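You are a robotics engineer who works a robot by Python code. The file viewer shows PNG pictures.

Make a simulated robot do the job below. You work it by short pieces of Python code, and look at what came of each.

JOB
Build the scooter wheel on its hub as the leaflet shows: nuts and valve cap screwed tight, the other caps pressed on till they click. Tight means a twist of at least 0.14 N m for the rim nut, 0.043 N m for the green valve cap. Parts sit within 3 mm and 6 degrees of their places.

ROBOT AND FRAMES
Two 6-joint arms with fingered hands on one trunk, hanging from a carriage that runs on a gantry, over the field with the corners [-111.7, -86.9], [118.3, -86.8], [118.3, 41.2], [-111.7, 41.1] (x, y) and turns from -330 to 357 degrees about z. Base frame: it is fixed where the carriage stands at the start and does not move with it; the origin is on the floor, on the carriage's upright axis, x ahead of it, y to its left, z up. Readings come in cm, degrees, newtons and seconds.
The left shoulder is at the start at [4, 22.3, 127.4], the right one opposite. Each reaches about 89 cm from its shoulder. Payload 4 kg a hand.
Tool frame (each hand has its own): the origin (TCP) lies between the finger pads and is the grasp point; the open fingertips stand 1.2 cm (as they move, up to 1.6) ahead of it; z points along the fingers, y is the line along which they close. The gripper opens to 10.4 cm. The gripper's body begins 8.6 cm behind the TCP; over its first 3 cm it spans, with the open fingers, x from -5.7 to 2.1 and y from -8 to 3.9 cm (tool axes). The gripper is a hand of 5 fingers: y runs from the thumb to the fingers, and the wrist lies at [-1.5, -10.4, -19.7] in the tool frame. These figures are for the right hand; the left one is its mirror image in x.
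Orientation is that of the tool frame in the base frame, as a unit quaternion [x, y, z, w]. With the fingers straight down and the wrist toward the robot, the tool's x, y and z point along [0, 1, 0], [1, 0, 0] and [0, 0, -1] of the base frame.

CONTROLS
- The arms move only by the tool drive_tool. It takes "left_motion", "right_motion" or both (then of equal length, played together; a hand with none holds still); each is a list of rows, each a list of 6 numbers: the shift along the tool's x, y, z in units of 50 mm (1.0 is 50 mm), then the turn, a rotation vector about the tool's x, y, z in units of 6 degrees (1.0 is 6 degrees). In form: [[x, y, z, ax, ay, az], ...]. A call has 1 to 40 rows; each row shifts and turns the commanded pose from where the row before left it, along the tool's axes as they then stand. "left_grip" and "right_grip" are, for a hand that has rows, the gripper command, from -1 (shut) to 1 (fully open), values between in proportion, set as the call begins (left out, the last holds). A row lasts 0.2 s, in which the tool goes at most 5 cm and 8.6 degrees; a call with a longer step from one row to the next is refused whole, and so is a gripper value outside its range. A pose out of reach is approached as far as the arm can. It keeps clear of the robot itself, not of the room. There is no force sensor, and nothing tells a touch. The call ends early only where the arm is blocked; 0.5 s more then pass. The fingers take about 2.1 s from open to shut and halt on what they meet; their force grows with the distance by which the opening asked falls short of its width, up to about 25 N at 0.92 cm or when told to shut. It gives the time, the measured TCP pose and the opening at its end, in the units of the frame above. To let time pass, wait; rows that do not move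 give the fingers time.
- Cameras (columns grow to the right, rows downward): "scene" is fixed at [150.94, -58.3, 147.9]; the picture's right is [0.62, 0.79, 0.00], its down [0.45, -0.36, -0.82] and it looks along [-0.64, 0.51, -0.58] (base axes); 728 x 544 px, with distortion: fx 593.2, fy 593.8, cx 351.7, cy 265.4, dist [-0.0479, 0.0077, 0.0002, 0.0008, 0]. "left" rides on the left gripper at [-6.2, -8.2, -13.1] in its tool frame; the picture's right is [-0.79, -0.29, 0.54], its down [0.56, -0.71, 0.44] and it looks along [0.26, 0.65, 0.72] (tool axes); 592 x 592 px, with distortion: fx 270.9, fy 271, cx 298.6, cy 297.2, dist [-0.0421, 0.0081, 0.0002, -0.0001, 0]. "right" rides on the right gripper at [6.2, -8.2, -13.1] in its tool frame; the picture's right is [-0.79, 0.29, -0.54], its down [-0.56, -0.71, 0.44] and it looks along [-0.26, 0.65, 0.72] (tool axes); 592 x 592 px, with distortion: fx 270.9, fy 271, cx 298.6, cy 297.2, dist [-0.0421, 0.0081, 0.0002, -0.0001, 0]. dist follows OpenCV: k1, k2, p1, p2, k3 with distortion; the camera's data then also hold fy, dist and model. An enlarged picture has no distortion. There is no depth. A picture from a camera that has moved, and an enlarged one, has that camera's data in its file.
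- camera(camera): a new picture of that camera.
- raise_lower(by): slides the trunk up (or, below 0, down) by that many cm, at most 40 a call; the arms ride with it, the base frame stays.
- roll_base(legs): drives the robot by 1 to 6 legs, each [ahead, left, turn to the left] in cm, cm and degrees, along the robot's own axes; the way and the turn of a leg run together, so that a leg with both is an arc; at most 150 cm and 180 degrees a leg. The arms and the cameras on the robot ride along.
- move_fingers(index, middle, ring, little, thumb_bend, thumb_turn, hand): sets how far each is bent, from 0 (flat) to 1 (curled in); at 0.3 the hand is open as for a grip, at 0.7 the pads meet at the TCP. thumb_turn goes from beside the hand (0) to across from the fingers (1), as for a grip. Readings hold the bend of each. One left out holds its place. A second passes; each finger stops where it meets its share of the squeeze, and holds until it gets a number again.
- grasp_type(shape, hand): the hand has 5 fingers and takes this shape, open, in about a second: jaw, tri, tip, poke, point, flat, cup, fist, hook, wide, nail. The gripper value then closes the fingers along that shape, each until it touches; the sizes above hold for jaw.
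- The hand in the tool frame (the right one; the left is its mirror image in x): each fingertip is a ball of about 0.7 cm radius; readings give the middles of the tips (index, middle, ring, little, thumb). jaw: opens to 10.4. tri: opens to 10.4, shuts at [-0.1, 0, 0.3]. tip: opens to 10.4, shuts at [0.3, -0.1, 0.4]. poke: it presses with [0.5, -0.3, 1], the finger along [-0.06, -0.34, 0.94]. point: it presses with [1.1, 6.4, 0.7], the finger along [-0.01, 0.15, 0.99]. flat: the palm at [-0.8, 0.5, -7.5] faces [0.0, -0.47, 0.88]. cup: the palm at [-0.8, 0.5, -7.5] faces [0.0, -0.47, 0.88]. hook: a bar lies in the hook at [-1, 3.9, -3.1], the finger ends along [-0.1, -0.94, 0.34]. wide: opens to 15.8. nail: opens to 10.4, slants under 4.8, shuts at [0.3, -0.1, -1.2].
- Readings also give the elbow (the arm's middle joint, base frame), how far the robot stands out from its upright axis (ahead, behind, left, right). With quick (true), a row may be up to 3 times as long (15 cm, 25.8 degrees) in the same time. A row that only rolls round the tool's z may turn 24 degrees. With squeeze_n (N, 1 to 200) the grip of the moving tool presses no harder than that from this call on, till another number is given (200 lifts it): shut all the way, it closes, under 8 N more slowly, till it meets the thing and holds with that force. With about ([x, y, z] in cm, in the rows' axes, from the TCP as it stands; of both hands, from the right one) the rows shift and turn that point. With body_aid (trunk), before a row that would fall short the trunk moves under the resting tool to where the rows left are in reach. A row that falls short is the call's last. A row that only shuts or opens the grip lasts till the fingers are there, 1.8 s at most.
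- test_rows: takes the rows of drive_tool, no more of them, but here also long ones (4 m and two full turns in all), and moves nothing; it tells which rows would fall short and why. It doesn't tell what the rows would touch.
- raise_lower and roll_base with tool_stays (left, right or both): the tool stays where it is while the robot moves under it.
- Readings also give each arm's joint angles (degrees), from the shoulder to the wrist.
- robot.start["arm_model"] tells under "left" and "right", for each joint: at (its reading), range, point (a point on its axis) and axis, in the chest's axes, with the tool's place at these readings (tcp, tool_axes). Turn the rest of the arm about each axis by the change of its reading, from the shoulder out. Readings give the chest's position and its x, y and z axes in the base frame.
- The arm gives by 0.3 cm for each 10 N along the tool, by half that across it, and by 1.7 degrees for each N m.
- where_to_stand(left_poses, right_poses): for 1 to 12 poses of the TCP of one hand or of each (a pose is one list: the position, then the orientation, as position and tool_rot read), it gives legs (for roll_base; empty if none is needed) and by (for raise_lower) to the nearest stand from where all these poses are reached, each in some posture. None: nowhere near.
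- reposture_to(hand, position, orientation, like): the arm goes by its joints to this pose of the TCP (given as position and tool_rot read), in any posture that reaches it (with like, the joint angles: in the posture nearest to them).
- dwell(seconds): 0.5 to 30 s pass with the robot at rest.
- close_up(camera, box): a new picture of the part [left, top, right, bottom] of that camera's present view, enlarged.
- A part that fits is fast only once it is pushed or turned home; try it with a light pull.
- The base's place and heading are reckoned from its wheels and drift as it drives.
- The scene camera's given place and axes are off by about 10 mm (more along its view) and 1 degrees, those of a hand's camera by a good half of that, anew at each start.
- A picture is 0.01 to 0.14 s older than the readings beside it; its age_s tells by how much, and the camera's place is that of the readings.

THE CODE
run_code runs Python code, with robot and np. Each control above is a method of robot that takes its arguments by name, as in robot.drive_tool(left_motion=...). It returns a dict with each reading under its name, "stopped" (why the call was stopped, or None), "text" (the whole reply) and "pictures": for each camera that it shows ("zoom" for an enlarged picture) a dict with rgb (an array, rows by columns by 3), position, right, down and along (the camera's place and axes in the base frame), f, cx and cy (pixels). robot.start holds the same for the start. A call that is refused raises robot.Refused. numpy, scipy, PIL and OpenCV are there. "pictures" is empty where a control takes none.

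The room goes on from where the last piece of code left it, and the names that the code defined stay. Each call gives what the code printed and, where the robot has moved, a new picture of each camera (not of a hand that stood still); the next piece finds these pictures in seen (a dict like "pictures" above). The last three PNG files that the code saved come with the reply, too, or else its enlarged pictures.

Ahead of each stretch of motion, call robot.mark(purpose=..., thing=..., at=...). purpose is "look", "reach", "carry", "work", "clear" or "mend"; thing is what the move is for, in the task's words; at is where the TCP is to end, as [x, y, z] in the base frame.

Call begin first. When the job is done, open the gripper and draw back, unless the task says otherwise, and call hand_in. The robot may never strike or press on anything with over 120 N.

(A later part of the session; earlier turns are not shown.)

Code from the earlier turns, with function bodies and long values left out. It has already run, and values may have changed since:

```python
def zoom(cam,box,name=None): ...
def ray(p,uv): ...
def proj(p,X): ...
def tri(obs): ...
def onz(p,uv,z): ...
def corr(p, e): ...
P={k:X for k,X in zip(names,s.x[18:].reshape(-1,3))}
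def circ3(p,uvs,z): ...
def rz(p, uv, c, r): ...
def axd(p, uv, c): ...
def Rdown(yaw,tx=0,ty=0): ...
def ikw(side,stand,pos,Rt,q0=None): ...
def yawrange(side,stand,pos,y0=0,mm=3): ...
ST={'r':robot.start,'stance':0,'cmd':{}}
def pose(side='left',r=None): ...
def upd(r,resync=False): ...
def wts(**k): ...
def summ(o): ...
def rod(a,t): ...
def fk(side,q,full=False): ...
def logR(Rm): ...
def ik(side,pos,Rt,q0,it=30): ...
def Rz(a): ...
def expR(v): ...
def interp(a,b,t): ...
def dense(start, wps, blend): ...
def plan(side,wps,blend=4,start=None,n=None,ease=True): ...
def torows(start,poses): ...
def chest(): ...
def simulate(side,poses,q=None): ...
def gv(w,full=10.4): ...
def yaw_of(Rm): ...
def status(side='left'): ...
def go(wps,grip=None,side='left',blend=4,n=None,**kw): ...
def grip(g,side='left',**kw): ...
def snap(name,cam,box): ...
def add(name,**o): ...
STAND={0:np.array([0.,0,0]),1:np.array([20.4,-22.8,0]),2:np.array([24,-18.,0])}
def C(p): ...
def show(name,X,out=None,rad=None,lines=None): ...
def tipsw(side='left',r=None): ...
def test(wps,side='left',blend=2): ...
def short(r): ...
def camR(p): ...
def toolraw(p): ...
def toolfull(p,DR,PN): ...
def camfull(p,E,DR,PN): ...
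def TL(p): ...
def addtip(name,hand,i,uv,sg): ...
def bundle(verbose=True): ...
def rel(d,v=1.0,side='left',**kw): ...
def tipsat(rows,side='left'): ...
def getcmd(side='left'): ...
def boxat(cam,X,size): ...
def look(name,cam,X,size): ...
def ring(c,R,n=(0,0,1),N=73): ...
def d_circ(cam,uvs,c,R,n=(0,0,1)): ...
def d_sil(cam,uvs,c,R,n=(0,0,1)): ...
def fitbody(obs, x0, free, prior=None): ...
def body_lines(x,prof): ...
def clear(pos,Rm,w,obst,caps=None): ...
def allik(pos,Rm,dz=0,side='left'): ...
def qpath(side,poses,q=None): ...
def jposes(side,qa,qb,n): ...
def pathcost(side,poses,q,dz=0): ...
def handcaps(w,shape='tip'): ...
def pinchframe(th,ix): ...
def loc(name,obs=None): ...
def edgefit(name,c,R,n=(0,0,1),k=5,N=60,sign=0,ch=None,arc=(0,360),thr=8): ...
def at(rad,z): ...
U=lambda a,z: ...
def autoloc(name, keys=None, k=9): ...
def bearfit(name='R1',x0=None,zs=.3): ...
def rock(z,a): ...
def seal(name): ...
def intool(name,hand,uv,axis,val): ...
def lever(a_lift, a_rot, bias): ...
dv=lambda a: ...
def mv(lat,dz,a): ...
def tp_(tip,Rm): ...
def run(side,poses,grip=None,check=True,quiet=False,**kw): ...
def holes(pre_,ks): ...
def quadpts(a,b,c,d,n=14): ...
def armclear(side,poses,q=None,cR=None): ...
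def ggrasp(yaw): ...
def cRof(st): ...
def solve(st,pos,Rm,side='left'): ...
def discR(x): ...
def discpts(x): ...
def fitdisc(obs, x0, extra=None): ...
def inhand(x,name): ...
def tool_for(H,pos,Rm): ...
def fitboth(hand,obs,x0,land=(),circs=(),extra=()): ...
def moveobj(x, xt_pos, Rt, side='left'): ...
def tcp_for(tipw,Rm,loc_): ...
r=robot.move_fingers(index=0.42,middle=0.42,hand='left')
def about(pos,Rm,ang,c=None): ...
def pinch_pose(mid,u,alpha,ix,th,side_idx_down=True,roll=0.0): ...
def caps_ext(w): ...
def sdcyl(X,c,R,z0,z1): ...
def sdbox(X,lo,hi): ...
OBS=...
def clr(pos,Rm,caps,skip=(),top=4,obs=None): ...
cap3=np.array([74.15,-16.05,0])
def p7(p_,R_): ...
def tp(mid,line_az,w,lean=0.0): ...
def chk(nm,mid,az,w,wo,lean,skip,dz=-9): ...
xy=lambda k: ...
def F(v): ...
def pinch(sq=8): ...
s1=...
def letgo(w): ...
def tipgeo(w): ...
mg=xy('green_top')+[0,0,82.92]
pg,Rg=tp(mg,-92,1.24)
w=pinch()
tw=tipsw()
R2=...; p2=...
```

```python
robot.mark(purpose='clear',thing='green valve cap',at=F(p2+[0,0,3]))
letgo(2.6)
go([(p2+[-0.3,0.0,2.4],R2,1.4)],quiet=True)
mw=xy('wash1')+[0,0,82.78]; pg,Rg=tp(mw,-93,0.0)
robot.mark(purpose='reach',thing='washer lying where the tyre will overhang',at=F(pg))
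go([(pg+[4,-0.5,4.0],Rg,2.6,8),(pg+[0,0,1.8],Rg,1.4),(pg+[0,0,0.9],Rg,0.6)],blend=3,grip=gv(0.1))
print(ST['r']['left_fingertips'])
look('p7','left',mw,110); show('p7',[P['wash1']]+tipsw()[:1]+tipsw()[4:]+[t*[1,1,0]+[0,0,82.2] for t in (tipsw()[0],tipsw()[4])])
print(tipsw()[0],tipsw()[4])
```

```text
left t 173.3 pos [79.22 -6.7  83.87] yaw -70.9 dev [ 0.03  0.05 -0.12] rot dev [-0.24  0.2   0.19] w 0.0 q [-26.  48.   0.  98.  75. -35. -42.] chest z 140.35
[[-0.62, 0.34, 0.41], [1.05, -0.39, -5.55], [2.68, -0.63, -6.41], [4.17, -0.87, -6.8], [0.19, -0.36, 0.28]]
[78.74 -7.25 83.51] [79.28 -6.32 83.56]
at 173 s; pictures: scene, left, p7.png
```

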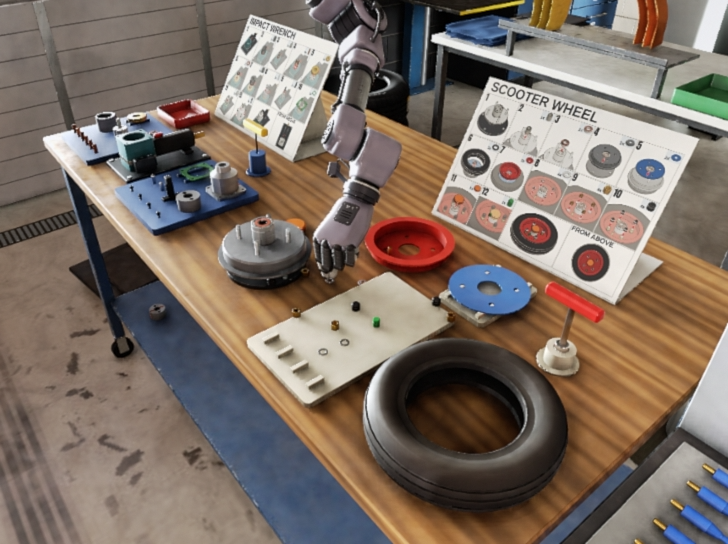

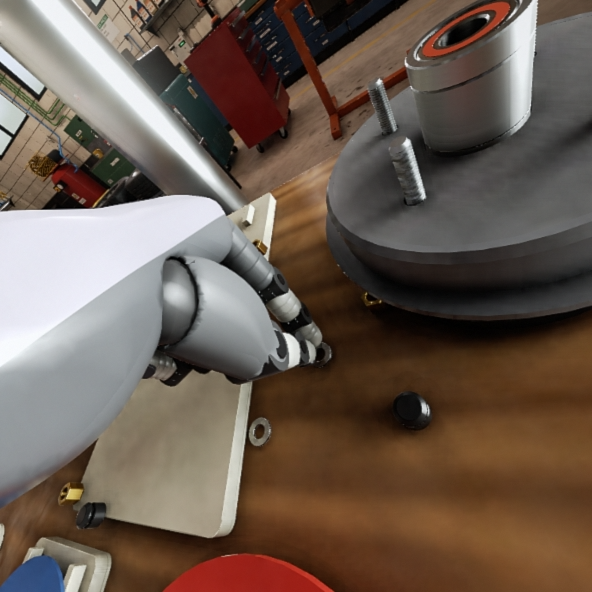

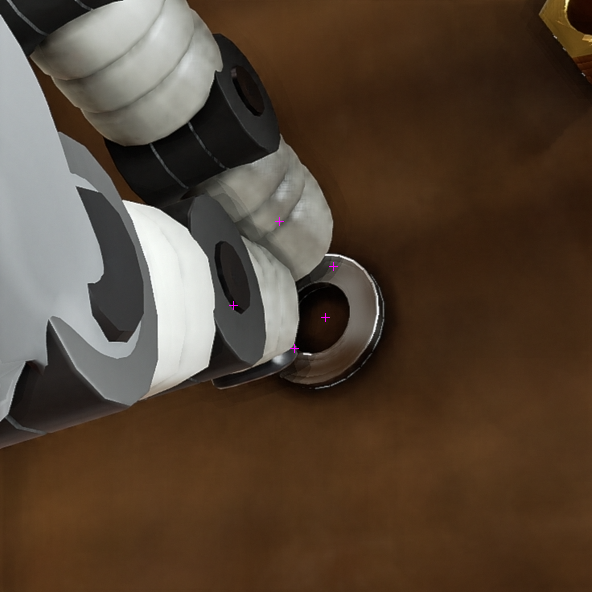

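```python
pe=pg+[0.1,5.7,0]
robot.mark(purpose='carry',thing='washer, slid clear of the tyre\'s place',at=F(pe))
go([(pg+[-0.08,0.1,0.0],Rg,0.5)])
go([(pe,Rg,1.0)])
look('p8','left',mw+[0,5.7,0],110)
```

```text
left t 174.1 pos [79.2  -6.65 83.27] yaw -70.9 dev [0.09 0.   0.18] rot dev [-0.13  0.22  0.19] w 0.0 q [-25.  47.   0.  96.  75. -36. -43.] chest z 140.38
left t 178.8 pos [79.25 -1.11 83.25] yaw -70.8 dev [-0.04 -0.06  0.16] rot dev [-0.24  0.21  0.32] w 0.0 q [-31.  56.   0.  93.  96. -29. -57.] chest z 140.35
at 182 s; pictures: scene, left, p8.png
```

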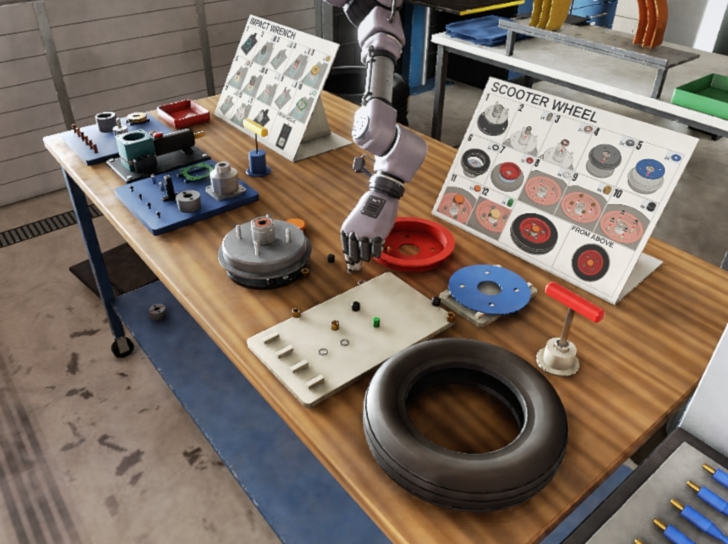

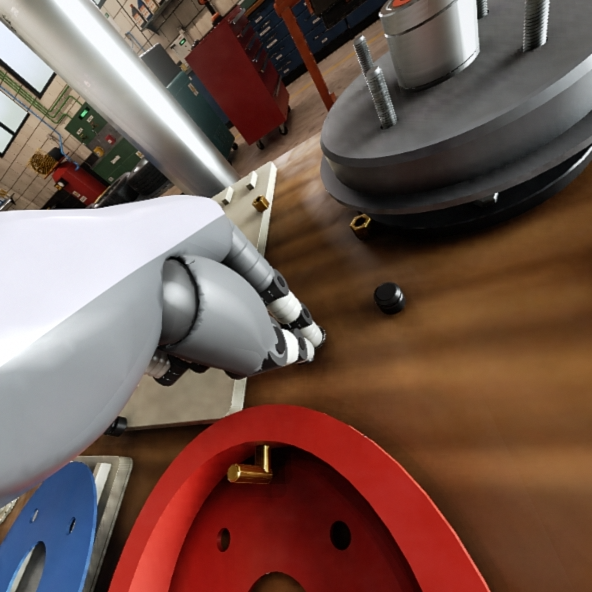

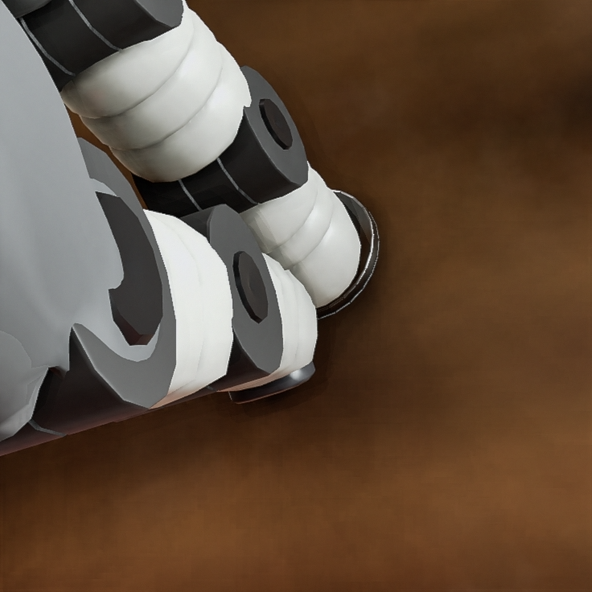

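```python
OBS['cap1_top']=('c',(89,-9.1),0.76,82,84.35); OBS['green_top']=('c',(94.3,-9),0.62,82,84.4)
OBS['blue']=('c',P['bluec'],7.6,82,84.1)
def pathclr(poses,w,skip=(),top=4):
    caps=caps_ext(w); best={}
    for p_,R_ in poses:
        for d,k,c in clr(p_,R_,caps,skip,top=50):
            if k not in best or d<best[k][0]: best[k]=(d,k,c)
    return sorted(best.values())[:top]
mn=xy('nut1')+np.r_[0.10*dv(30)[:2],82.86]; pg,Rg=tp(mn,-60,1.44,35)
cp,cR=ST['cmd']['left']
o30=np.r_[dv(30)[:2],0]
wA=[(cp+[0,-0.3,2.2],cR,1.3,8),(pg+3.4*o30+[0,0,2.0],Rg,2.0,8),(pg+1.6*o30+[0,0,0.45],Rg,1.0,6)]
wB=[(pg,Rg,0.6)]
ps=plan('left',wA+wB,3); print(len(ps),pathclr(ps,2.6,('nut1',),6),simulate('left',ps))
s3=np.array([89,-3.5,83.9]); p2,R2=tp(s3,-80,1.44,35)
wC=[(pg+2.2*o30+[0,0,0.5],Rg,0.9),(pg+5*o30+[0,0,3.2],Rg,2),(p2+[-1,0,2.5],R2,3,8),(p2+[0,0,0.6],R2,1.2),(p2,R2,0.5)]
ps2=plan('left',wC,3,start=(pg,Rg)); print(len(ps2),pathclr(ps2,1.3,('nut1',),7),simulate('left',ps+ps2))
```

```text
13 [(0.01, 'base', 'th'), (0.05, 'table', 'th'), (0.12, 'lip', 'th'), (0.13, 'red', 'th'), (0.74, 'tray', 'lit'), (1.04, 'wall', 'th')] {'ok': True, 'margin': np.float64(32.1), 'jump': np.float64(5.8), 'elbow_z': 116, 'q': array([-19.,  45.,   0.,  87.,  93., -47., -23.])}
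11 [(0.03, 'tray', 'th'), (0.09, 'table', 'th'), (0.41, 'lip', 'th'), (0.43, 'base', 'th'), (1.35, 'wall', 'th'), (1.92, 'cap1_top', 'idx'), (1.96, 'green_top', 'mid')] {'ok': False, 'at': array([88.6 , -3.6 , 86.04]), 'q': array([ 18.,  43.,   0.,  47.,  89., -88., -52.])}
at 182 s; pictures: none, as the robot has not moved
```

```python
for s3,az in [((87.5,-4,83.9),-60),((87.5,-4,83.9),-45),((88.5,-4,83.9),-30),((88,-4.2,83.9),-50)]:
    p2,R2=tp(np.array(s3),az,1.44,35)
    wC=[(pg+2.2*o30+[0,0,0.5],Rg,0.9),(pg+5*o30+[0,0,3.0],Rg,2),(p2+[-1,0,2.0],R2,3,8),(p2+[0,0,0.6],R2,1.2),(p2,R2,0.5)]
    ps2=plan('left',wC,3,start=(pg,Rg)); print(s3,az,pathclr(ps2[3:],2.6,('nut1',),5),simulate('left',ps+ps2))
```

```text
(87.5, -4, 83.9) -60 [(0.09, 'tray', 'th'), (1.09, 'table', 'th'), (1.5, 'cap1_top', 'idx'), (2.41, 'cap4', 'lit'), (2.43, 'lip', 'th')] {'ok': True, 'margin': np.float64(32.1), 'jump': np.float64(10.4), 'elbow_z': 116, 'q': array([ 13.,  45.,   0.,  43.,  95., -69., -45.])}
(87.5, -4, 83.9) -45 [(0.09, 'tray', 'th'), (1.09, 'table', 'th'), (1.66, 'cap4', 'lit'), (2.09, 'cap1_top', 'idx'), (2.43, 'lip', 'th')] {'ok': True, 'margin': np.float64(32.1), 'jump': np.float64(5.8), 'elbow_z': 116, 'q': array([ -3.,  48.,   0.,  61., 101., -51., -27.])}
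(88.5, -4, 83.9) -30 [(0.09, 'tray', 'th'), (1.09, 'table', 'th'), (1.62, 'cap4', 'lit'), (2.46, 'cap1_top', 'idx'), (2.46, 'lip', 'th')] {'ok': True, 'margin': np.float64(32.1), 'jump': np.float64(7.2), 'elbow_z': 116, 'q': array([-11.,  49.,   0.,  72.,  95., -35.,  -7.])}
(88, -4.2, 83.9) -50 [(0.09, 'tray', 'th'), (1.09, 'table', 'th'), (1.64, 'cap4', 'lit'), (1.79, 'cap1_top', 'idx'), (2.48, 'lip', 'th')] {'ok': True, 'margin': np.float64(32.1), 'jump': np.float64(6.7), 'elbow_z': 116, 'q': array([  4.,  47.,   0.,  54.,  99., -58., -33.])}
at 182 s; pictures: none, as the robot has not moved
```

```python
robot.mark(purpose='reach',thing='brass nut beside the hub foot',at=F(pg))
go([(cp+[0,-0.5,1.6],cR,1.0)],quiet=True,grip=gv(1.2))
go([(pg+3.4*o30+[0,0,2.0],Rg,2.0,8),(pg+1.8*o30+[0,0,0.5],Rg,1.0,6),(pg+0.5*o30+[0,0,0.08],Rg,0.6)],blend=3,grip=gv(2.7))
print(ST['r']['left_fingertips'])
look('p9','left',mn,130); show('p9',[P['nut1']]+tipsw()[:1]+tipsw()[4:])
look('p10','scene',mn,70)
print(tipsw()[0],tipsw()[4])
```

```text
left t 187.0 pos [75.84 -8.89 83.01] yaw -49.0 dev [ 0.09 -0.1   0.01] rot dev [ 0.06 -0.02 -0.13] w 2.76 q [-18.  46.   0.  86.  94. -48. -23.] chest z 140.36
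[[-0.74, 1.97, 0.38], [0.97, -0.43, -4.71], [2.67, -0.7, -5.44], [4.17, -0.95, -6.2], [-0.04, -2.18, 0.25]]
[ 76.51 -10.92  82.94] [74.27 -7.35 83.03]
at 187 s; pictures: scene, left, p9.png, p10.png
```

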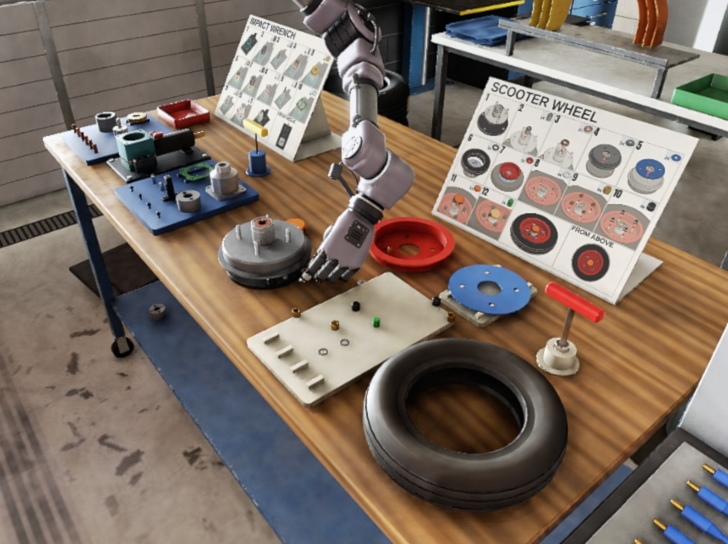

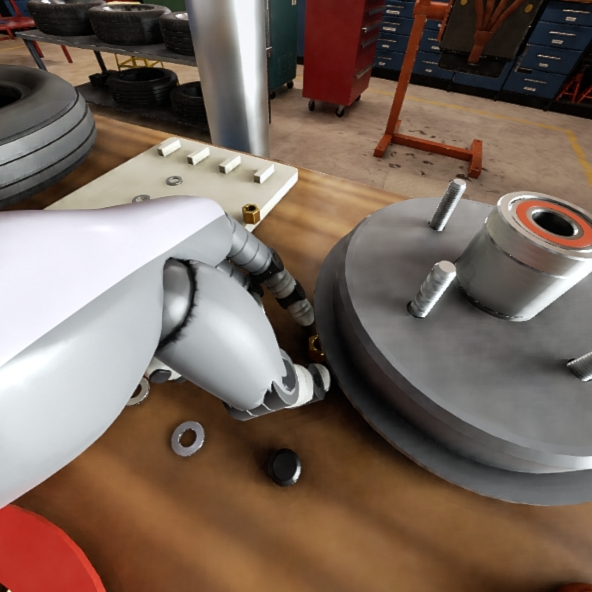

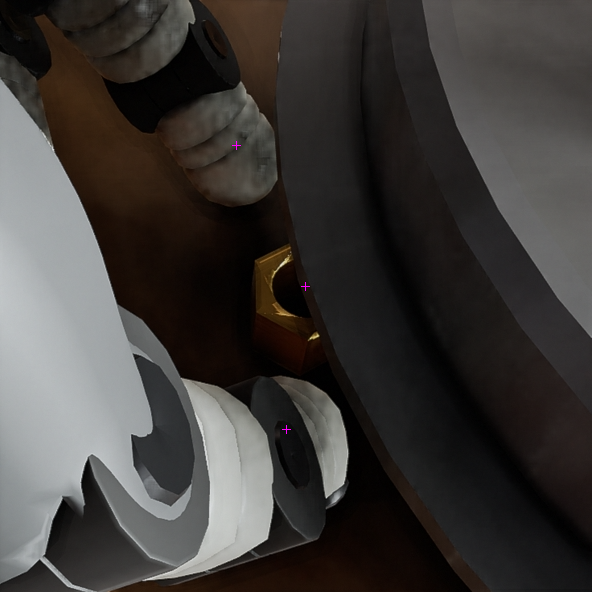

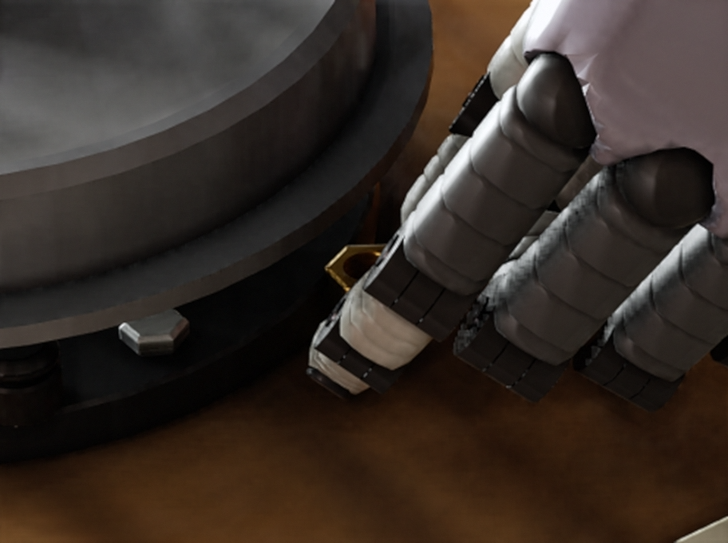

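```python
go([(pg-0.04*o30+[0,0,-0.04],Rg,0.4)])
w=pinch(7)
tw=tipsw(); print(tw[0],tw[4],np.linalg.norm(tw[0]-tw[4]))
look('p11','left',mn,110)
```

```text
left t 187.6 pos [75.5  -9.09 82.99] yaw -48.9 dev [ 0.22 -0.03  0.11] rot dev [ 0.19  0.03 -0.06] w 2.62 q [-18.  45.   0.  87.  93. -48. -22.] chest z 140.36
left t 189.3 pos [75.38 -8.97 82.95] yaw -49.1 dev [0.1  0.09 0.07] rot dev [ 0.36  0.1  -0.23] w 0.9 q [-19.  45.   0.  87.  93. -48. -22.] chest z 140.35
tips [-0.58, 0.84, 0.42] [-0.06, -1.5, 0.3]
[ 75.39 -10.07  82.85] [74.22 -7.97 82.88] 2.400083331886622
at 189 s; pictures: scene, left, p11.png
```

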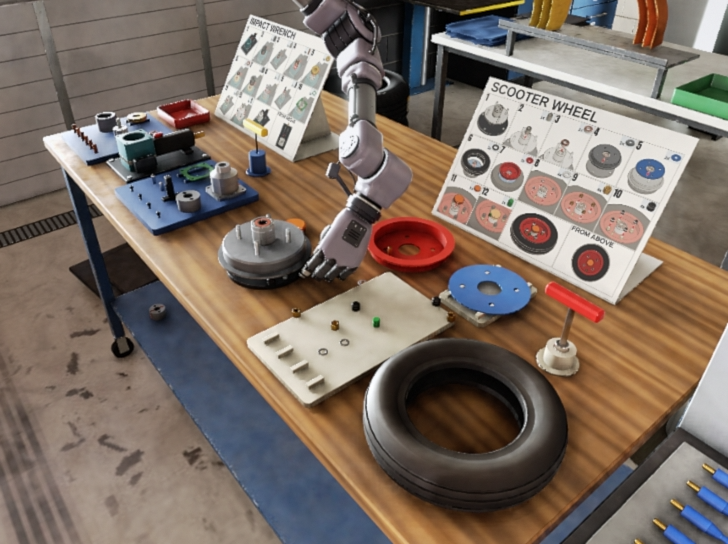

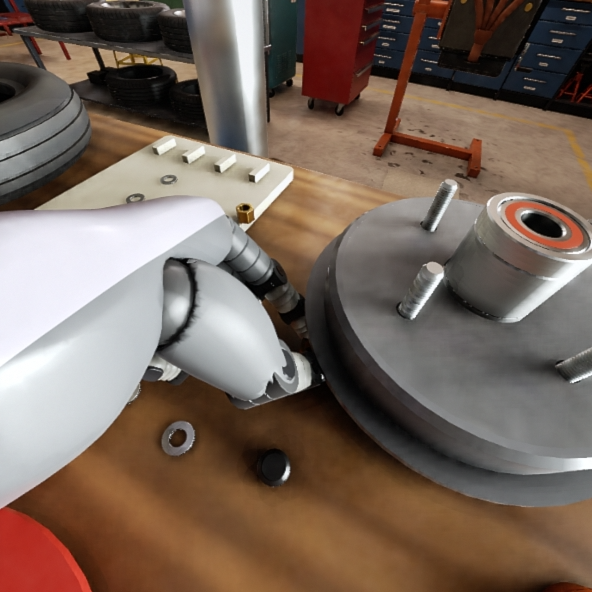

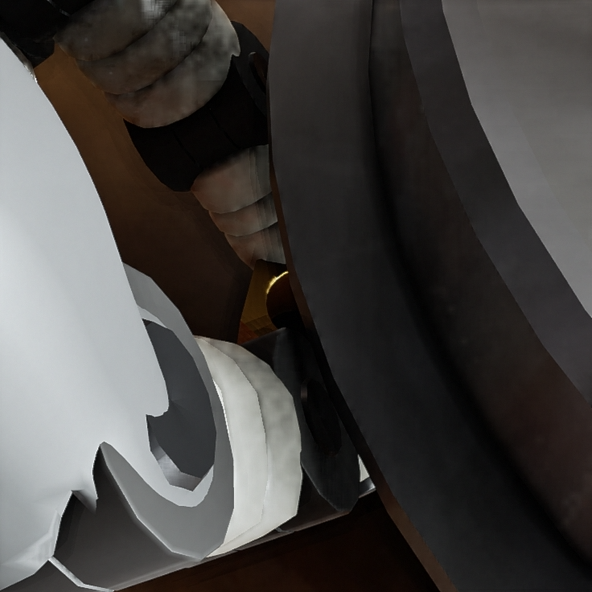

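```python
s3=np.array([88.2,-4,83.90]); p2,R2=tp(s3,-42,1.44,35)
robot.mark(purpose='carry',thing='brass nut, to the tray until it is needed',at=F(p2))
go([(pg+2.2*o30+[0,0,0.45],Rg,0.9),(pg+5*o30+[0,0,3.0],Rg,2),(p2+[-1,0,2.0],R2,3,8),(p2+[0,0,0.6],R2,1.2),(p2,R2,0.5)],blend=3)
tw=tipsw(); print(tw[0],tw[4],np.linalg.norm(tw[0]-tw[4]))
look('p12','left',s3,100)
look('p13','scene',s3,50)
```

```text
left t 191.9 pos [88.54 -3.69 84.  ] yaw -30.8 dev [-0.07  0.08  0.04] rot dev [ 0.31 -0.07 -0.04] w 0.68 q [ -3.  48.   0.  62. 100. -49. -24.] chest z 140.36
[88.84 -4.87 83.92] [87.13 -3.1  83.93] 2.4641022706048576
at 192 s; pictures: scene, left, p12.png, p13.png
```

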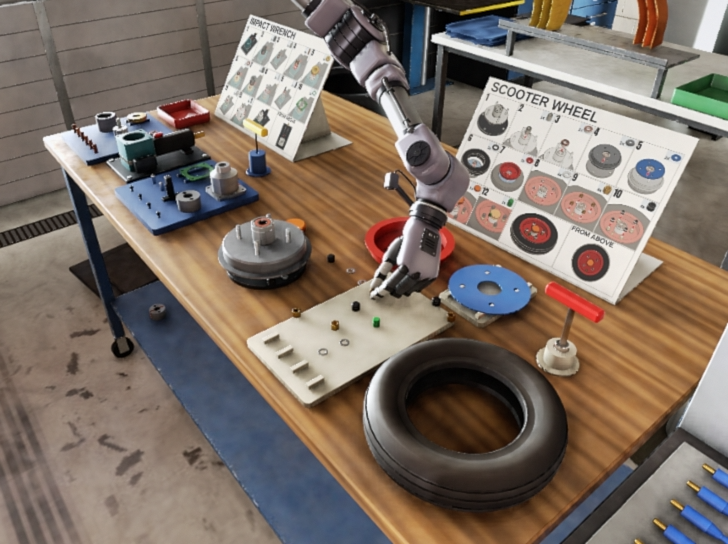

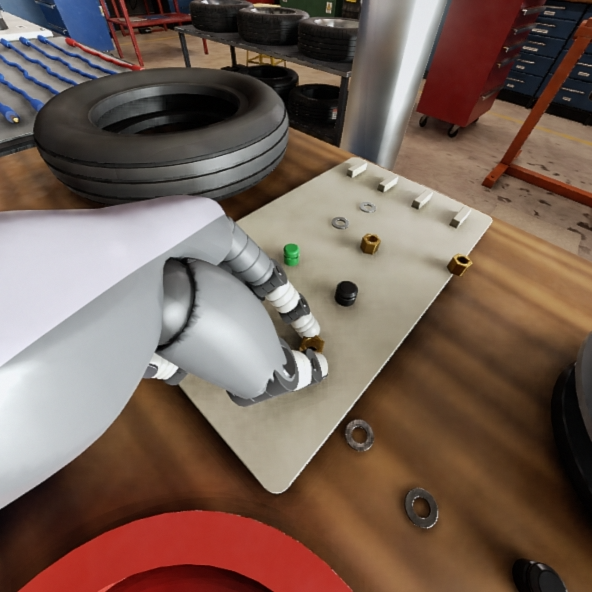

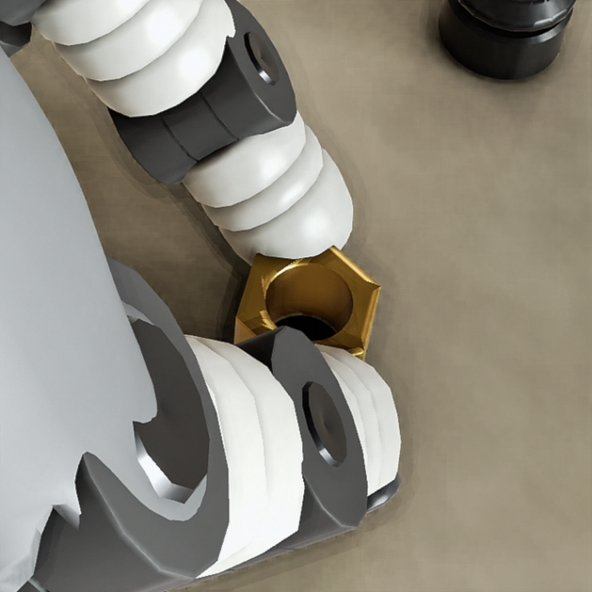

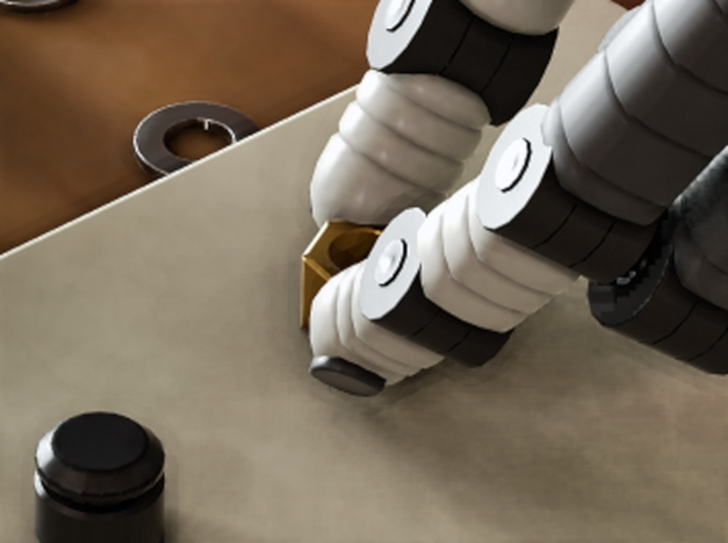

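```python
OBS['nut1']=('c',(88.0,-4),0.72,82,84.25)
robot.mark(purpose='clear',thing='brass nut',at=F(p2+[0,0,3]))
letgo(2.9)
mg=xy('cap2_top')+[0,0,82.88]; pg,Rg=tp(mg,-35,1.5)
wps=[(p2+[0.2,0.2,2.8],R2,1.5),(pg+[2.5,0,4.0],Rg,3,8),(pg+[0,0,1.8],Rg,1.2),(pg,Rg,0.7)]
ps=plan('left',wps,3); print(pathclr(ps,2.9,('cap2_top',),5))
robot.mark(purpose='reach',thing='black nut cap lying where the tyre will overhang',at=F(pg))
run('left',ps)
w=pinch()
tw=tipsw(); print(np.linalg.norm(tw[0]-tw[4]))
if 2.3<np.linalg.norm(tw[0]-tw[4])<3.0:
    s2=np.array([94,-3.7,83.90]); p2,R2=tp(s2,-15,1.5)
    robot.mark(purpose='carry',thing='black nut cap, to the tray until it is needed',at=F(p2))
    go([(pg+[0.6,0.0,4.0],Rg,1.6),(p2+[-1.2,0,3.2],R2,3.2,8),(p2+[0,0,0.7],R2,1.2),(p2,R2,0.5)],blend=3)
    look('p14','left',s2,110)
```

```text
[(-0.02, 'table', 'th'), (0.54, 'nut1', 'th'), (0.84, 'tray', 'th'), (1.66, 'cap4', 'lit'), (2.29, 'cap1_top', 'idx')]
left t 196.9 pos [74.19 -2.67 83.38] yaw -23.2 dev [ 0.03 -0.13  0.19] rot dev [ 0.02  0.08 -0.22] w 3.01 q [-40.  32.   0. 105.  -5. -32.  50.] chest z 140.37
left t 198.4 pos [74.15 -2.52 83.2 ] yaw -23.2 dev [-0.01  0.02  0.01] rot dev [-0.07  0.43 -0.22] w 0.75 q [-40.  32.   0. 105.  -5. -32.  50.] chest z 140.35
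tips [-0.66, 0.54, 0.33] [0.16, -1.69, 0.34]
2.3760050504996832
left t 201.6 pos [94.17 -3.36 84.16] yaw -3.2 dev [-0.06  0.06 -0.05] rot dev [-0.08  0.28 -0.2 ] w 0.73 q [ -5.  33.   0.  78.   7. -44.  47.] chest z 140.35
at 202 s; pictures: scene, left, p14.png
```

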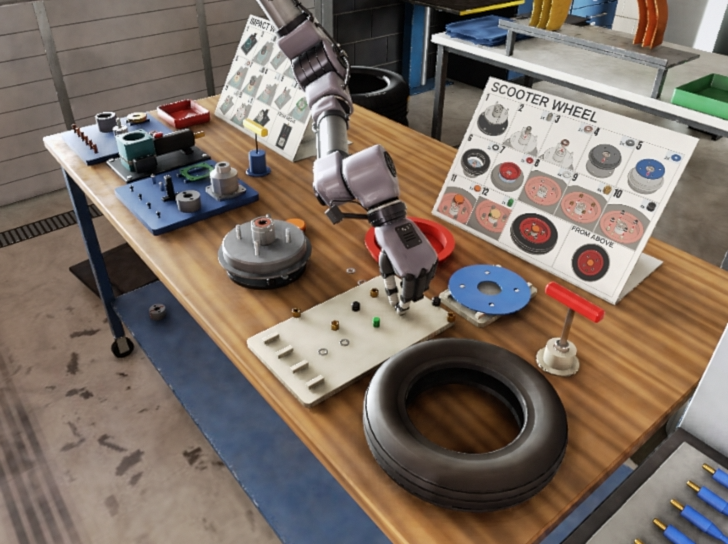

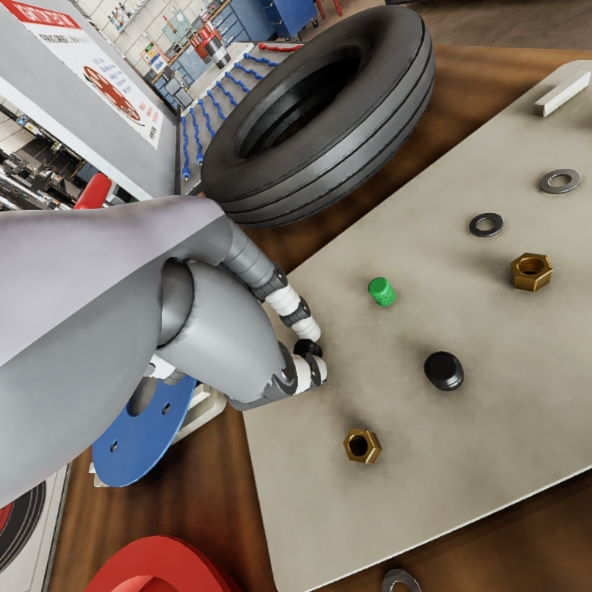

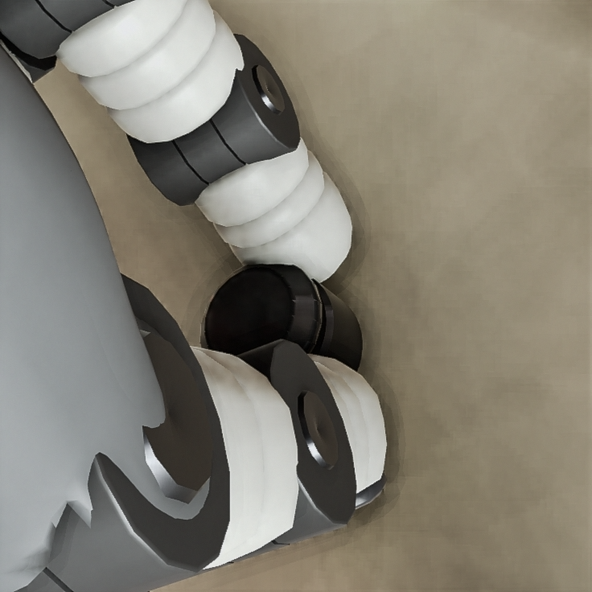

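```python
snap('tyL','left',[180,0,460,280]); look('tyS','scene',np.array([117.7,-13.7,85]),260)
OBS['cap2_top']=('c',(93.8,-3.6),0.76,82,84.35)
robot.mark(purpose='clear',thing='black nut cap',at=F(p2+[0,0,3]))
letgo(2.9)
go([(p2+[0,0,2.0],R2,1.4)],quiet=True)
mg=np.array([59.95,-1.9,82.85]); pg,Rg=tp(mg,22,4.7)
wps=[(p2+[-4,0,4.6],R2,2.5),(pg+[4,0.5,4.5],Rg,3.8,8),(pg+[0,0,2.2],Rg,1.6),(pg,Rg,0.8)]
ps=plan('left',wps,3); print(pathclr(ps,6.4,('orange',),5))
robot.mark(purpose='reach',thing='orange hub cap lying where the tyre will overhang',at=F(pg))
run('left',ps,grip=gv(6.4))
w=pinch()
tw=tipsw(); print(np.linalg.norm(tw[0]-tw[4]))
look('p15','left',mg,160)
```

```text
[(-0.04, 'table', 'th'), (1.51, 'nut1', 'th'), (1.8, 'lip', 'th'), (1.82, 'wall', 'th'), (2.61, 'tray', 'th')]
left t 207.6 pos [59.91 -1.51 83.24] yaw 29.1 dev [-0.05 -0.05  0.09] rot dev [-0.17 -0.15 -0.19] w 6.29 q [-44.  -1.   0. 112. -43. -60.  90.] chest z 140.36
left t 208.9 pos [59.86 -1.49 83.15] yaw 29.2 dev [-0.1  -0.03 -0.  ] rot dev [-0.47  0.02 -0.09] w 4.45 q [-44.  -1.   0. 112. -42. -60.  90.] chest z 140.35
tips [-0.82, 2.44, 0.45] [0.0, -3.67, 0.3]
6.166603603281141
at 209 s; pictures: scene, left, tyL.png, tyS.png, p15.png
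```

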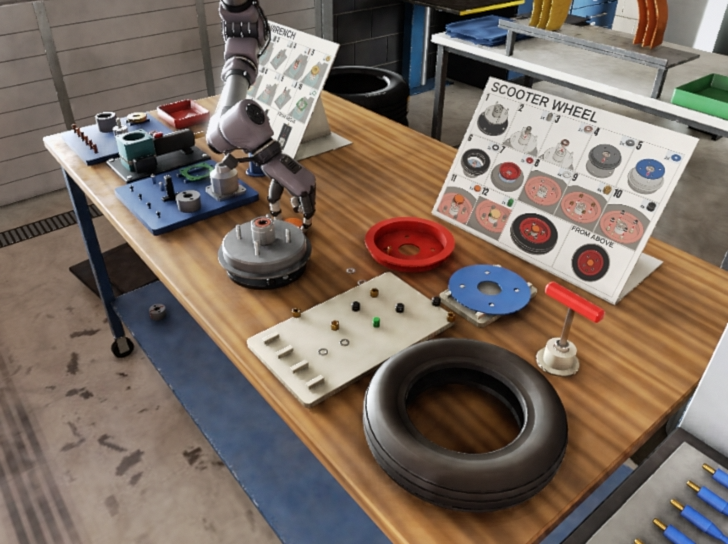

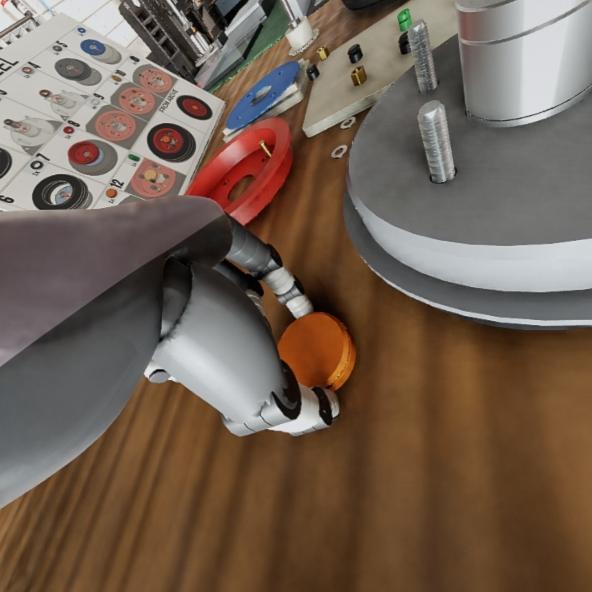

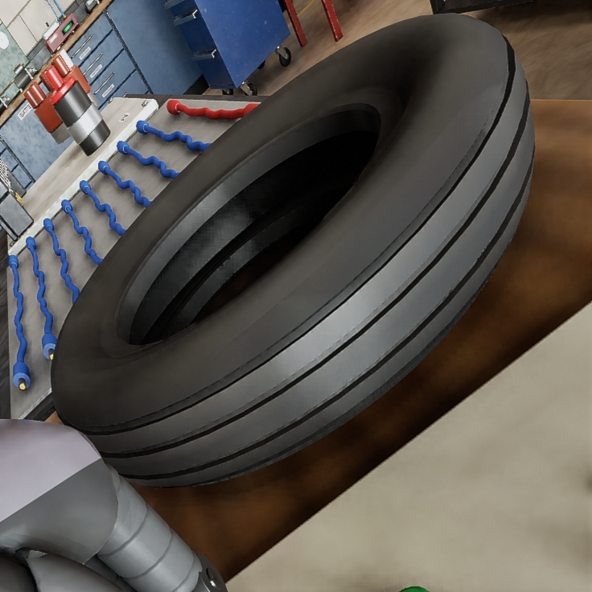

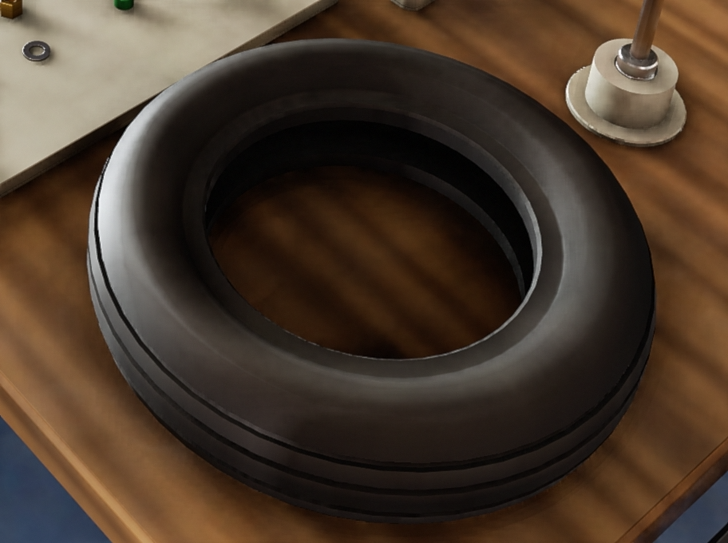

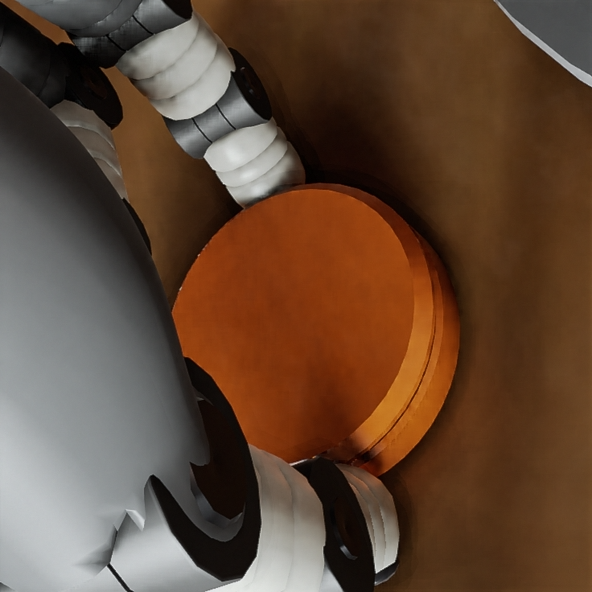

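```python
pe=pg+[-1.0,5.2,0.03]
robot.mark(purpose='carry',thing='orange hub cap, set clear of the tyre\'s place',at=F(pe))
go([(pg+[-0.1,0.6,0.8],Rg,1.0),(pe+[0.1,-0.6,0.8],Rg,1.8),(pe,Rg,0.6)],blend=2)
robot.mark(purpose='clear',thing='orange hub cap',at=F(pe+[0,0,4]))
letgo(6.2)
look('p16','left',mg+[-1.3,5,0],170)
p3,R3=tp(cap3+[0,0,83.78]-0.10*np.r_[dv(155)[:2],0],65,1.5,-58)
print(clr(p3,R3,caps_ext(1.3),skip=('cap3',),top=6))
for x,y in [(24.14,-18.29),(28,-18.29),(30,-16),(30,-20)]:
  for h in (-95,-105,-115,-125,-135):
    o=[]
    for z in (140.35,146,150):
        q,ok,m=ikw('left',(x,y,h,z),p3,R3,[-40,40,0,70,80,-100,130])
        o.append((round(m),q.round().astype(int).tolist()) if ok else None)
    print(x,y,h,o)
```

```text
left t 210.5 pos [58.85  3.68 83.24] yaw 29.1 dev [-0.11 -0.06  0.06] rot dev [-0.33 -0.19 -0.19] w 4.12 q [-52.   7.   0. 112. -40. -57.  98.] chest z 140.36
[(-0.31, 'lip', 'idx'), (0.05, 'base', 'th'), (0.26, 'wall', 'idx'), (0.33, 'bolt3', 'idx'), (0.5, 'table', 'cam'), (1.08, 'tray', 'cam')]
24.14 -18.29 -95 [None, (4, [-11, 34, 0, 37, 44, -111, 110]), None]
24.14 -18.29 -105 [(9, [-43, 46, 0, 67, 78, -106, 125]), (10, [-21, 36, 0, 35, 57, -105, 109]), None]
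24.14 -18.29 -115 [(15, [-51, 43, 0, 62, 86, -98, 120]), None, None]
24.14 -18.29 -125 [(12, [-54, 36, 0, 52, 90, -93, 113]), None, None]
24.14 -18.29 -135 [(19, [-47, 28, 0, 27, 90, -91, 97]), None, None]
28 -18.29 -95 [None, (0, [-20, 33, 0, 55, 51, -115, 121]), None]
28 -18.29 -105 [(11, [-47, 45, 0, 77, 81, -104, 133]), (8, [-31, 35, 0, 55, 65, -107, 122]), None]
28 -18.29 -115 [(11, [-55, 42, 0, 73, 88, -95, 129]), (16, [-38, 34, 0, 50, 74, -99, 118]), None]
28 -18.29 -125 [(7, [-59, 37, 0, 66, 92, -90, 122]), (22, [-39, 29, 0, 36, 79, -93, 109]), None]
28 -18.29 -135 [(7, [-59, 29, 0, 55, 95, -87, 113]), None, None]
30 -16 -95 [None, None, (8, [-4, 27, 0, 29, 37, -107, 112])]
30 -16 -105 [(9, [-45, 45, 0, 80, 82, -106, 138]), (6, [-31, 35, 0, 60, 66, -109, 127]), (12, [-14, 29, 0, 31, 51, -103, 113])]
30 -16 -115 [(12, [-54, 43, 0, 77, 89, -96, 133]), (15, [-39, 34, 0, 56, 75, -100, 124]), None]
30 -16 -125 [(6, [-60, 38, 0, 72, 94, -90, 127]), (21, [-43, 31, 0, 48, 82, -94, 118]), None]
30 -16 -135 [(5, [-61, 31, 0, 63, 97, -87, 119]), None, None]
30 -20 -95 [(0, [-39, 42, 0, 82, 71, -115, 137]), (1, [-26, 33, 0, 62, 54, -114, 125]), (8, [-12, 28, 0, 37, 42, -107, 114])]
30 -20 -105 [(13, [-50, 44, 0, 82, 81, -102, 136]), (10, [-36, 34, 0, 62, 66, -105, 126]), (14, [-21, 29, 0, 36, 54, -101, 114])]
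30 -20 -115 [(8, [-58, 41, 0, 78, 87, -93, 132]), (18, [-43, 33, 0, 57, 75, -97, 123]), None]
30 -20 -125 [(4, [-62, 35, 0, 71, 91, -88, 125]), (21, [-45, 28, 0, 48, 81, -91, 116]), None]
30 -20 -135 [(3, [-63, 27, 0, 62, 94, -85, 117]), None, None]
at 212 s; pictures: scene, left, p16.png
```

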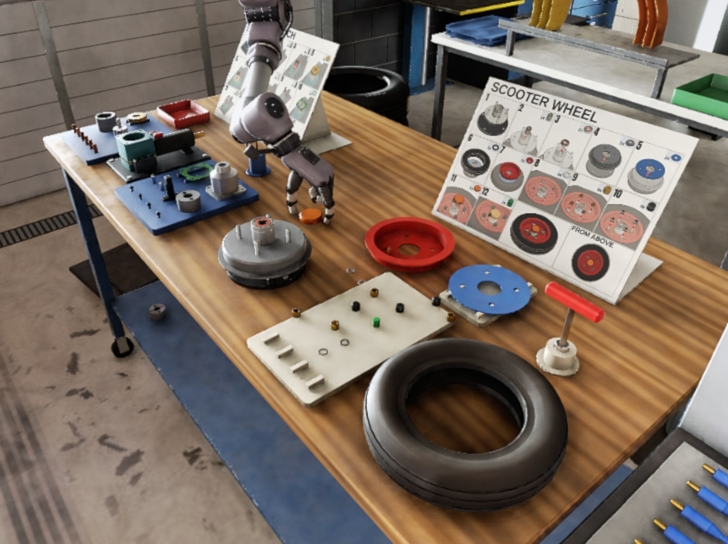

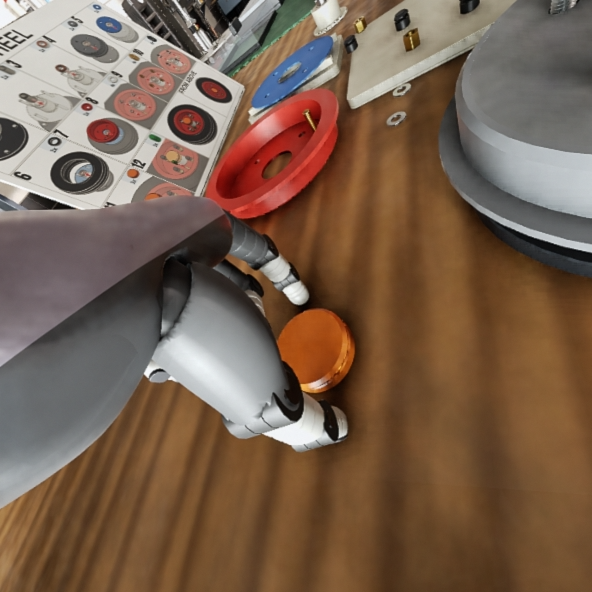

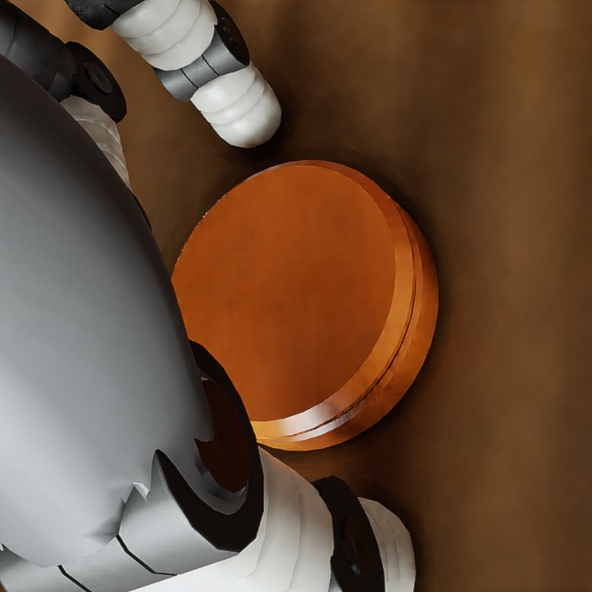

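```python
OBS['orange']=('c',(58.7,3.0),2.4,82,83.3)
U3=np.r_[dv(155)[:2],0]
pw,Rw=tp(np.array([79.5,-18.5,92.0]),55,1.5,-22)
cp,cR=ST['cmd']['left']
wA=[(cp+[0,0,4.5],cR,2.0),(np.array([68,-4,95.5]),Rdown(40),3.5,8),(pw,Rw,3.5,8)]
psA=plan('left',wA,4); s=simulate('left',psA); print(s,pathclr(psA[2:],3.5))
q=s['q']
for h in np.linspace(-41.2,-115,8):
    q,ok,m=ikw('left',(24.14,-18.29,h,140.35),pw,Rw,q); print(round(h),ok,round(m),q.round())
def simst(stand,poses,q):
    out=[]
    for p_,R_ in poses:
        q,ok,m=ikw('left',stand,p_,R_,q); out.append((ok,round(m),q.round().astype(int).tolist()))
    return out
wB=[(p3-4.5*U3+[0,0,1.6],R3,2,6),(p3-2.5*U3+[0,0,0.3],R3,1),(p3,R3,0.6)]
psB=plan('left',wB,2,start=(pw,Rw)); print(pathclr(psB,2.8,('cap3',),7))
for o in simst((24.14,-18.29,-115,140.35),psB,q): print(o)
```

```text
{'ok': False, 'at': array([ 78.41, -17.  ,  92.68]), 'q': array([  18.,   -1.,    0.,   74.,  -41., -115.,   88.])} [(1.96, 'boss', 'th'), (2.78, 'studc', 'th'), (3.09, 'studd', 'th'), (3.82, 'orange', 'th')]
-41 False 0 [  22.   -1.    0.   67.  -41. -115.   91.]
-52 False 0 [  13.   10.    0.   80.  -27. -115.   96.]
-62 False 0 [   1.   24.    0.   93.   -5. -115.  110.]
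-73 False 0 [ -21.   46.    0.  107.   36. -115.  142.]
-83 False 0 [-61.  85.   0. 116.  75. -83. 172.]
-94 False 2 [-55.  76.   0. 123.  74. -79. 170.]
-104 False 4 [-53.  66.   0. 132.  76. -79. 168.]
-115 False 0 [-66.  96.   0. 144.  84. -29. 168.]
[(-0.18, 'lip', 'idx'), (-0.09, 'base', 'th'), (0.09, 'bolt3', 'idx'), (0.32, 'wall', 'ring'), (0.5, 'table', 'cam'), (1.08, 'tray', 'cam'), (1.79, 'ribs', 'cam')]
(np.False_, 0, [-66, 94, 0, 144, 86, -29, 166])
(np.False_, 0, [-66, 94, 0, 144, 88, -29, 163])
(np.False_, 0, [-66, 94, 0, 140, 90, -29, 163])
(np.False_, 0, [-66, 94, 0, 131, 93, -29, 169])
(np.False_, 0, [-66, 94, 0, 120, 99, -29, 169])
(np.False_, 0, [-66, 113, 0, 107, 163, -17, 113])
(np.False_, 0, [-66, 108, 0, 104, 163, -22, 111])
(np.False_, 0, [-66, 108, 0, 103, 163, -23, 109])
(np.False_, 0, [-66, 107, 0, 103, 163, -24, 109])
(np.False_, 0, [-66, 108, 0, 104, 163, -24, 109])
(np.False_, 0, [-66, 108, 0, 104, 163, -24, 108])
(np.False_, 0, [-66, 108, 0, 105, 163, -24, 108])
(np.False_, 0, [-66, 108, 0, 105, 163, -24, 108])
(np.False_, 0, [-66, 108, 0, 106, 163, -24, 108])
at 212 s; pictures: none, as the robot has not moved
```

```python
st1=(24.14,-18.29,-115,140.35)
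qg,ok,m=ikw('left',st1,p3,R3,[-51,43,0,62,86,-98,120])
pre=(p3-4.5*U3+[0,0,1.6],R3); qpre,ok,m=ikw('left',st1,*pre,qg); print(qg.round(),qpre.round(),ok,m)
q_now=np.array(ST['r']['left_joint angles'])
res=[]
for X in [(78,-20,95),(78,-26,94),(74,-24,96),(80,-24,92),(72,-30,95),(82,-22,93)]:
  for yaw in (-40,-20,0,20,40):
    for ln in (0,-20,-35):
        pw,Rw=tp(np.array(X,float),yaw,1.5,ln)
        q=q_now.copy();mm=99;good=True
        ps=plan('left',[(cp+[0,0,4.5],cR,3),(pw,Rw,5,10)],2)
        for p_,R_ in ps:
            q,ok,m=ikw('left',(24.14,-18.29,-41.2,140.35),p_,R_,q); good&=bool(ok); mm=min(mm,m,q[1]+12)
        if not good: continue
        qa=q.copy();j6=-99
        for h in np.linspace(-41.2,-115,12):
            q,ok,m=ikw('left',(24.14,-18.29,h,140.35),pw,Rw,q); good&=bool(ok); mm=min(mm,m);j6=max(j6,q[5])
        if good and mm>4: res.append((round(float(np.linalg.norm(q-qpre))),round(float(mm)),round(j6),X,yaw,ln,qa.round().astype(int).tolist(),q.round().astype(int).tolist()))
for r_ in sorted(res)[:14]: print(r_)
```

```text
[-51.  43.   0.  62.  86. -98. 120.] [ -46.   45.    0.   51.   85. -101.  113.] True 14.062191439318113
at 212 s; pictures: none, as the robot has not moved
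```

```python
robot.mark(purpose='reach',thing='black nut cap standing under the rim\'s lip',at=F(p3))
go([(cp+[0,0,4],cR,2.0),(cp+[4,3,13],Rdown(25),3.5,8)],blend=3)
r=robot.roll_base(legs=[[0,0,-73.8]]); upd(r); print(r['text'][:1500])
ST['cmd']['left']=getcmd(); ST['stance']=3; STAND[3]=np.array([r['robot x, y, heading'][0],r['robot x, y, heading'][1],0.]); status()
```

```text
Traceback (most recent call last):
  File "code139", line 2, in <module>
    go([(cp+[0,0,4],cR,2.0),(cp+[4,3,13],Rdown(25),3.5,8)],blend=3)
    ~~^^^^^^^^^^^^^^^^^^^^^^^^^^^^^^^^^^^^^^^^^^^^^^^^^^^^^^^^^^^^^
  File "code20", line 60, in go
    def go(wps,grip=None,side='left',blend=4,n=None,**kw): return run(side,plan(side,wps,blend,n=n),grip,**kw)
                                                                  ~~~^^^^^^^^^^^^^^^^^^^^^^^^^^^^^^^^^^^^^^^^^
  File "code90", line 5, in run
    if not s['ok']: raise RuntimeError('IK fails %s'%s)
                    ^^^^^^^^^^^^^^^^^^^^^^^^^^^^^^^^^^^
RuntimeError: IK fails {'ok': False, 'at': array([62.3 ,  6.25, 94.71]), 'q': array([-66.,  36.,   0., 135., -24., -73., 109.])}
at 212 s; pictures: none, as the robot has not moved
```

```python
res=[]
for X in [(78,-20,94),(78,-26,93),(74,-26,95),(80,-24,90),(74,-32,93),(80,-30,90)]:
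  for yaw in (-20,0,20,40,55):
    for ln in (0,-20,-35):
        pw,Rw=tp(np.array(X,float),yaw,1.5,ln)
        q=q_now.copy();mm=99;good=True
        ps=plan('left',[(cp+[0.5,0,3.5],cR,3),(np.array([72,-3,94.5]),Rdown(20),5,10),(pw,Rw,5,10)],2)
        for p_,R_ in ps:
            q,ok,m=ikw('left',(24.14,-18.29,-41.2,140.35),p_,R_,q); good&=bool(ok); mm=min(mm,m,q[1]+12)
        if not good: continue
        qa=q.copy();j6=-99
        for h in np.linspace(-41.2,-115,12):
            q,ok,m=ikw('left',(24.14,-18.29,h,140.35),pw,Rw,q); good&=bool(ok); mm=min(mm,m);j6=max(j6,q[5])
        if good and mm>2: res.append((round(float(np.linalg.norm(q-qpre))),round(float(mm)),round(j6),X,yaw,ln,qa.round().astype(int).tolist(),q.round().astype(int).tolist()))
for r_ in sorted(res)[:14]: print(r_)
```

```text
at 212 s; pictures: none, as the robot has not moved
```

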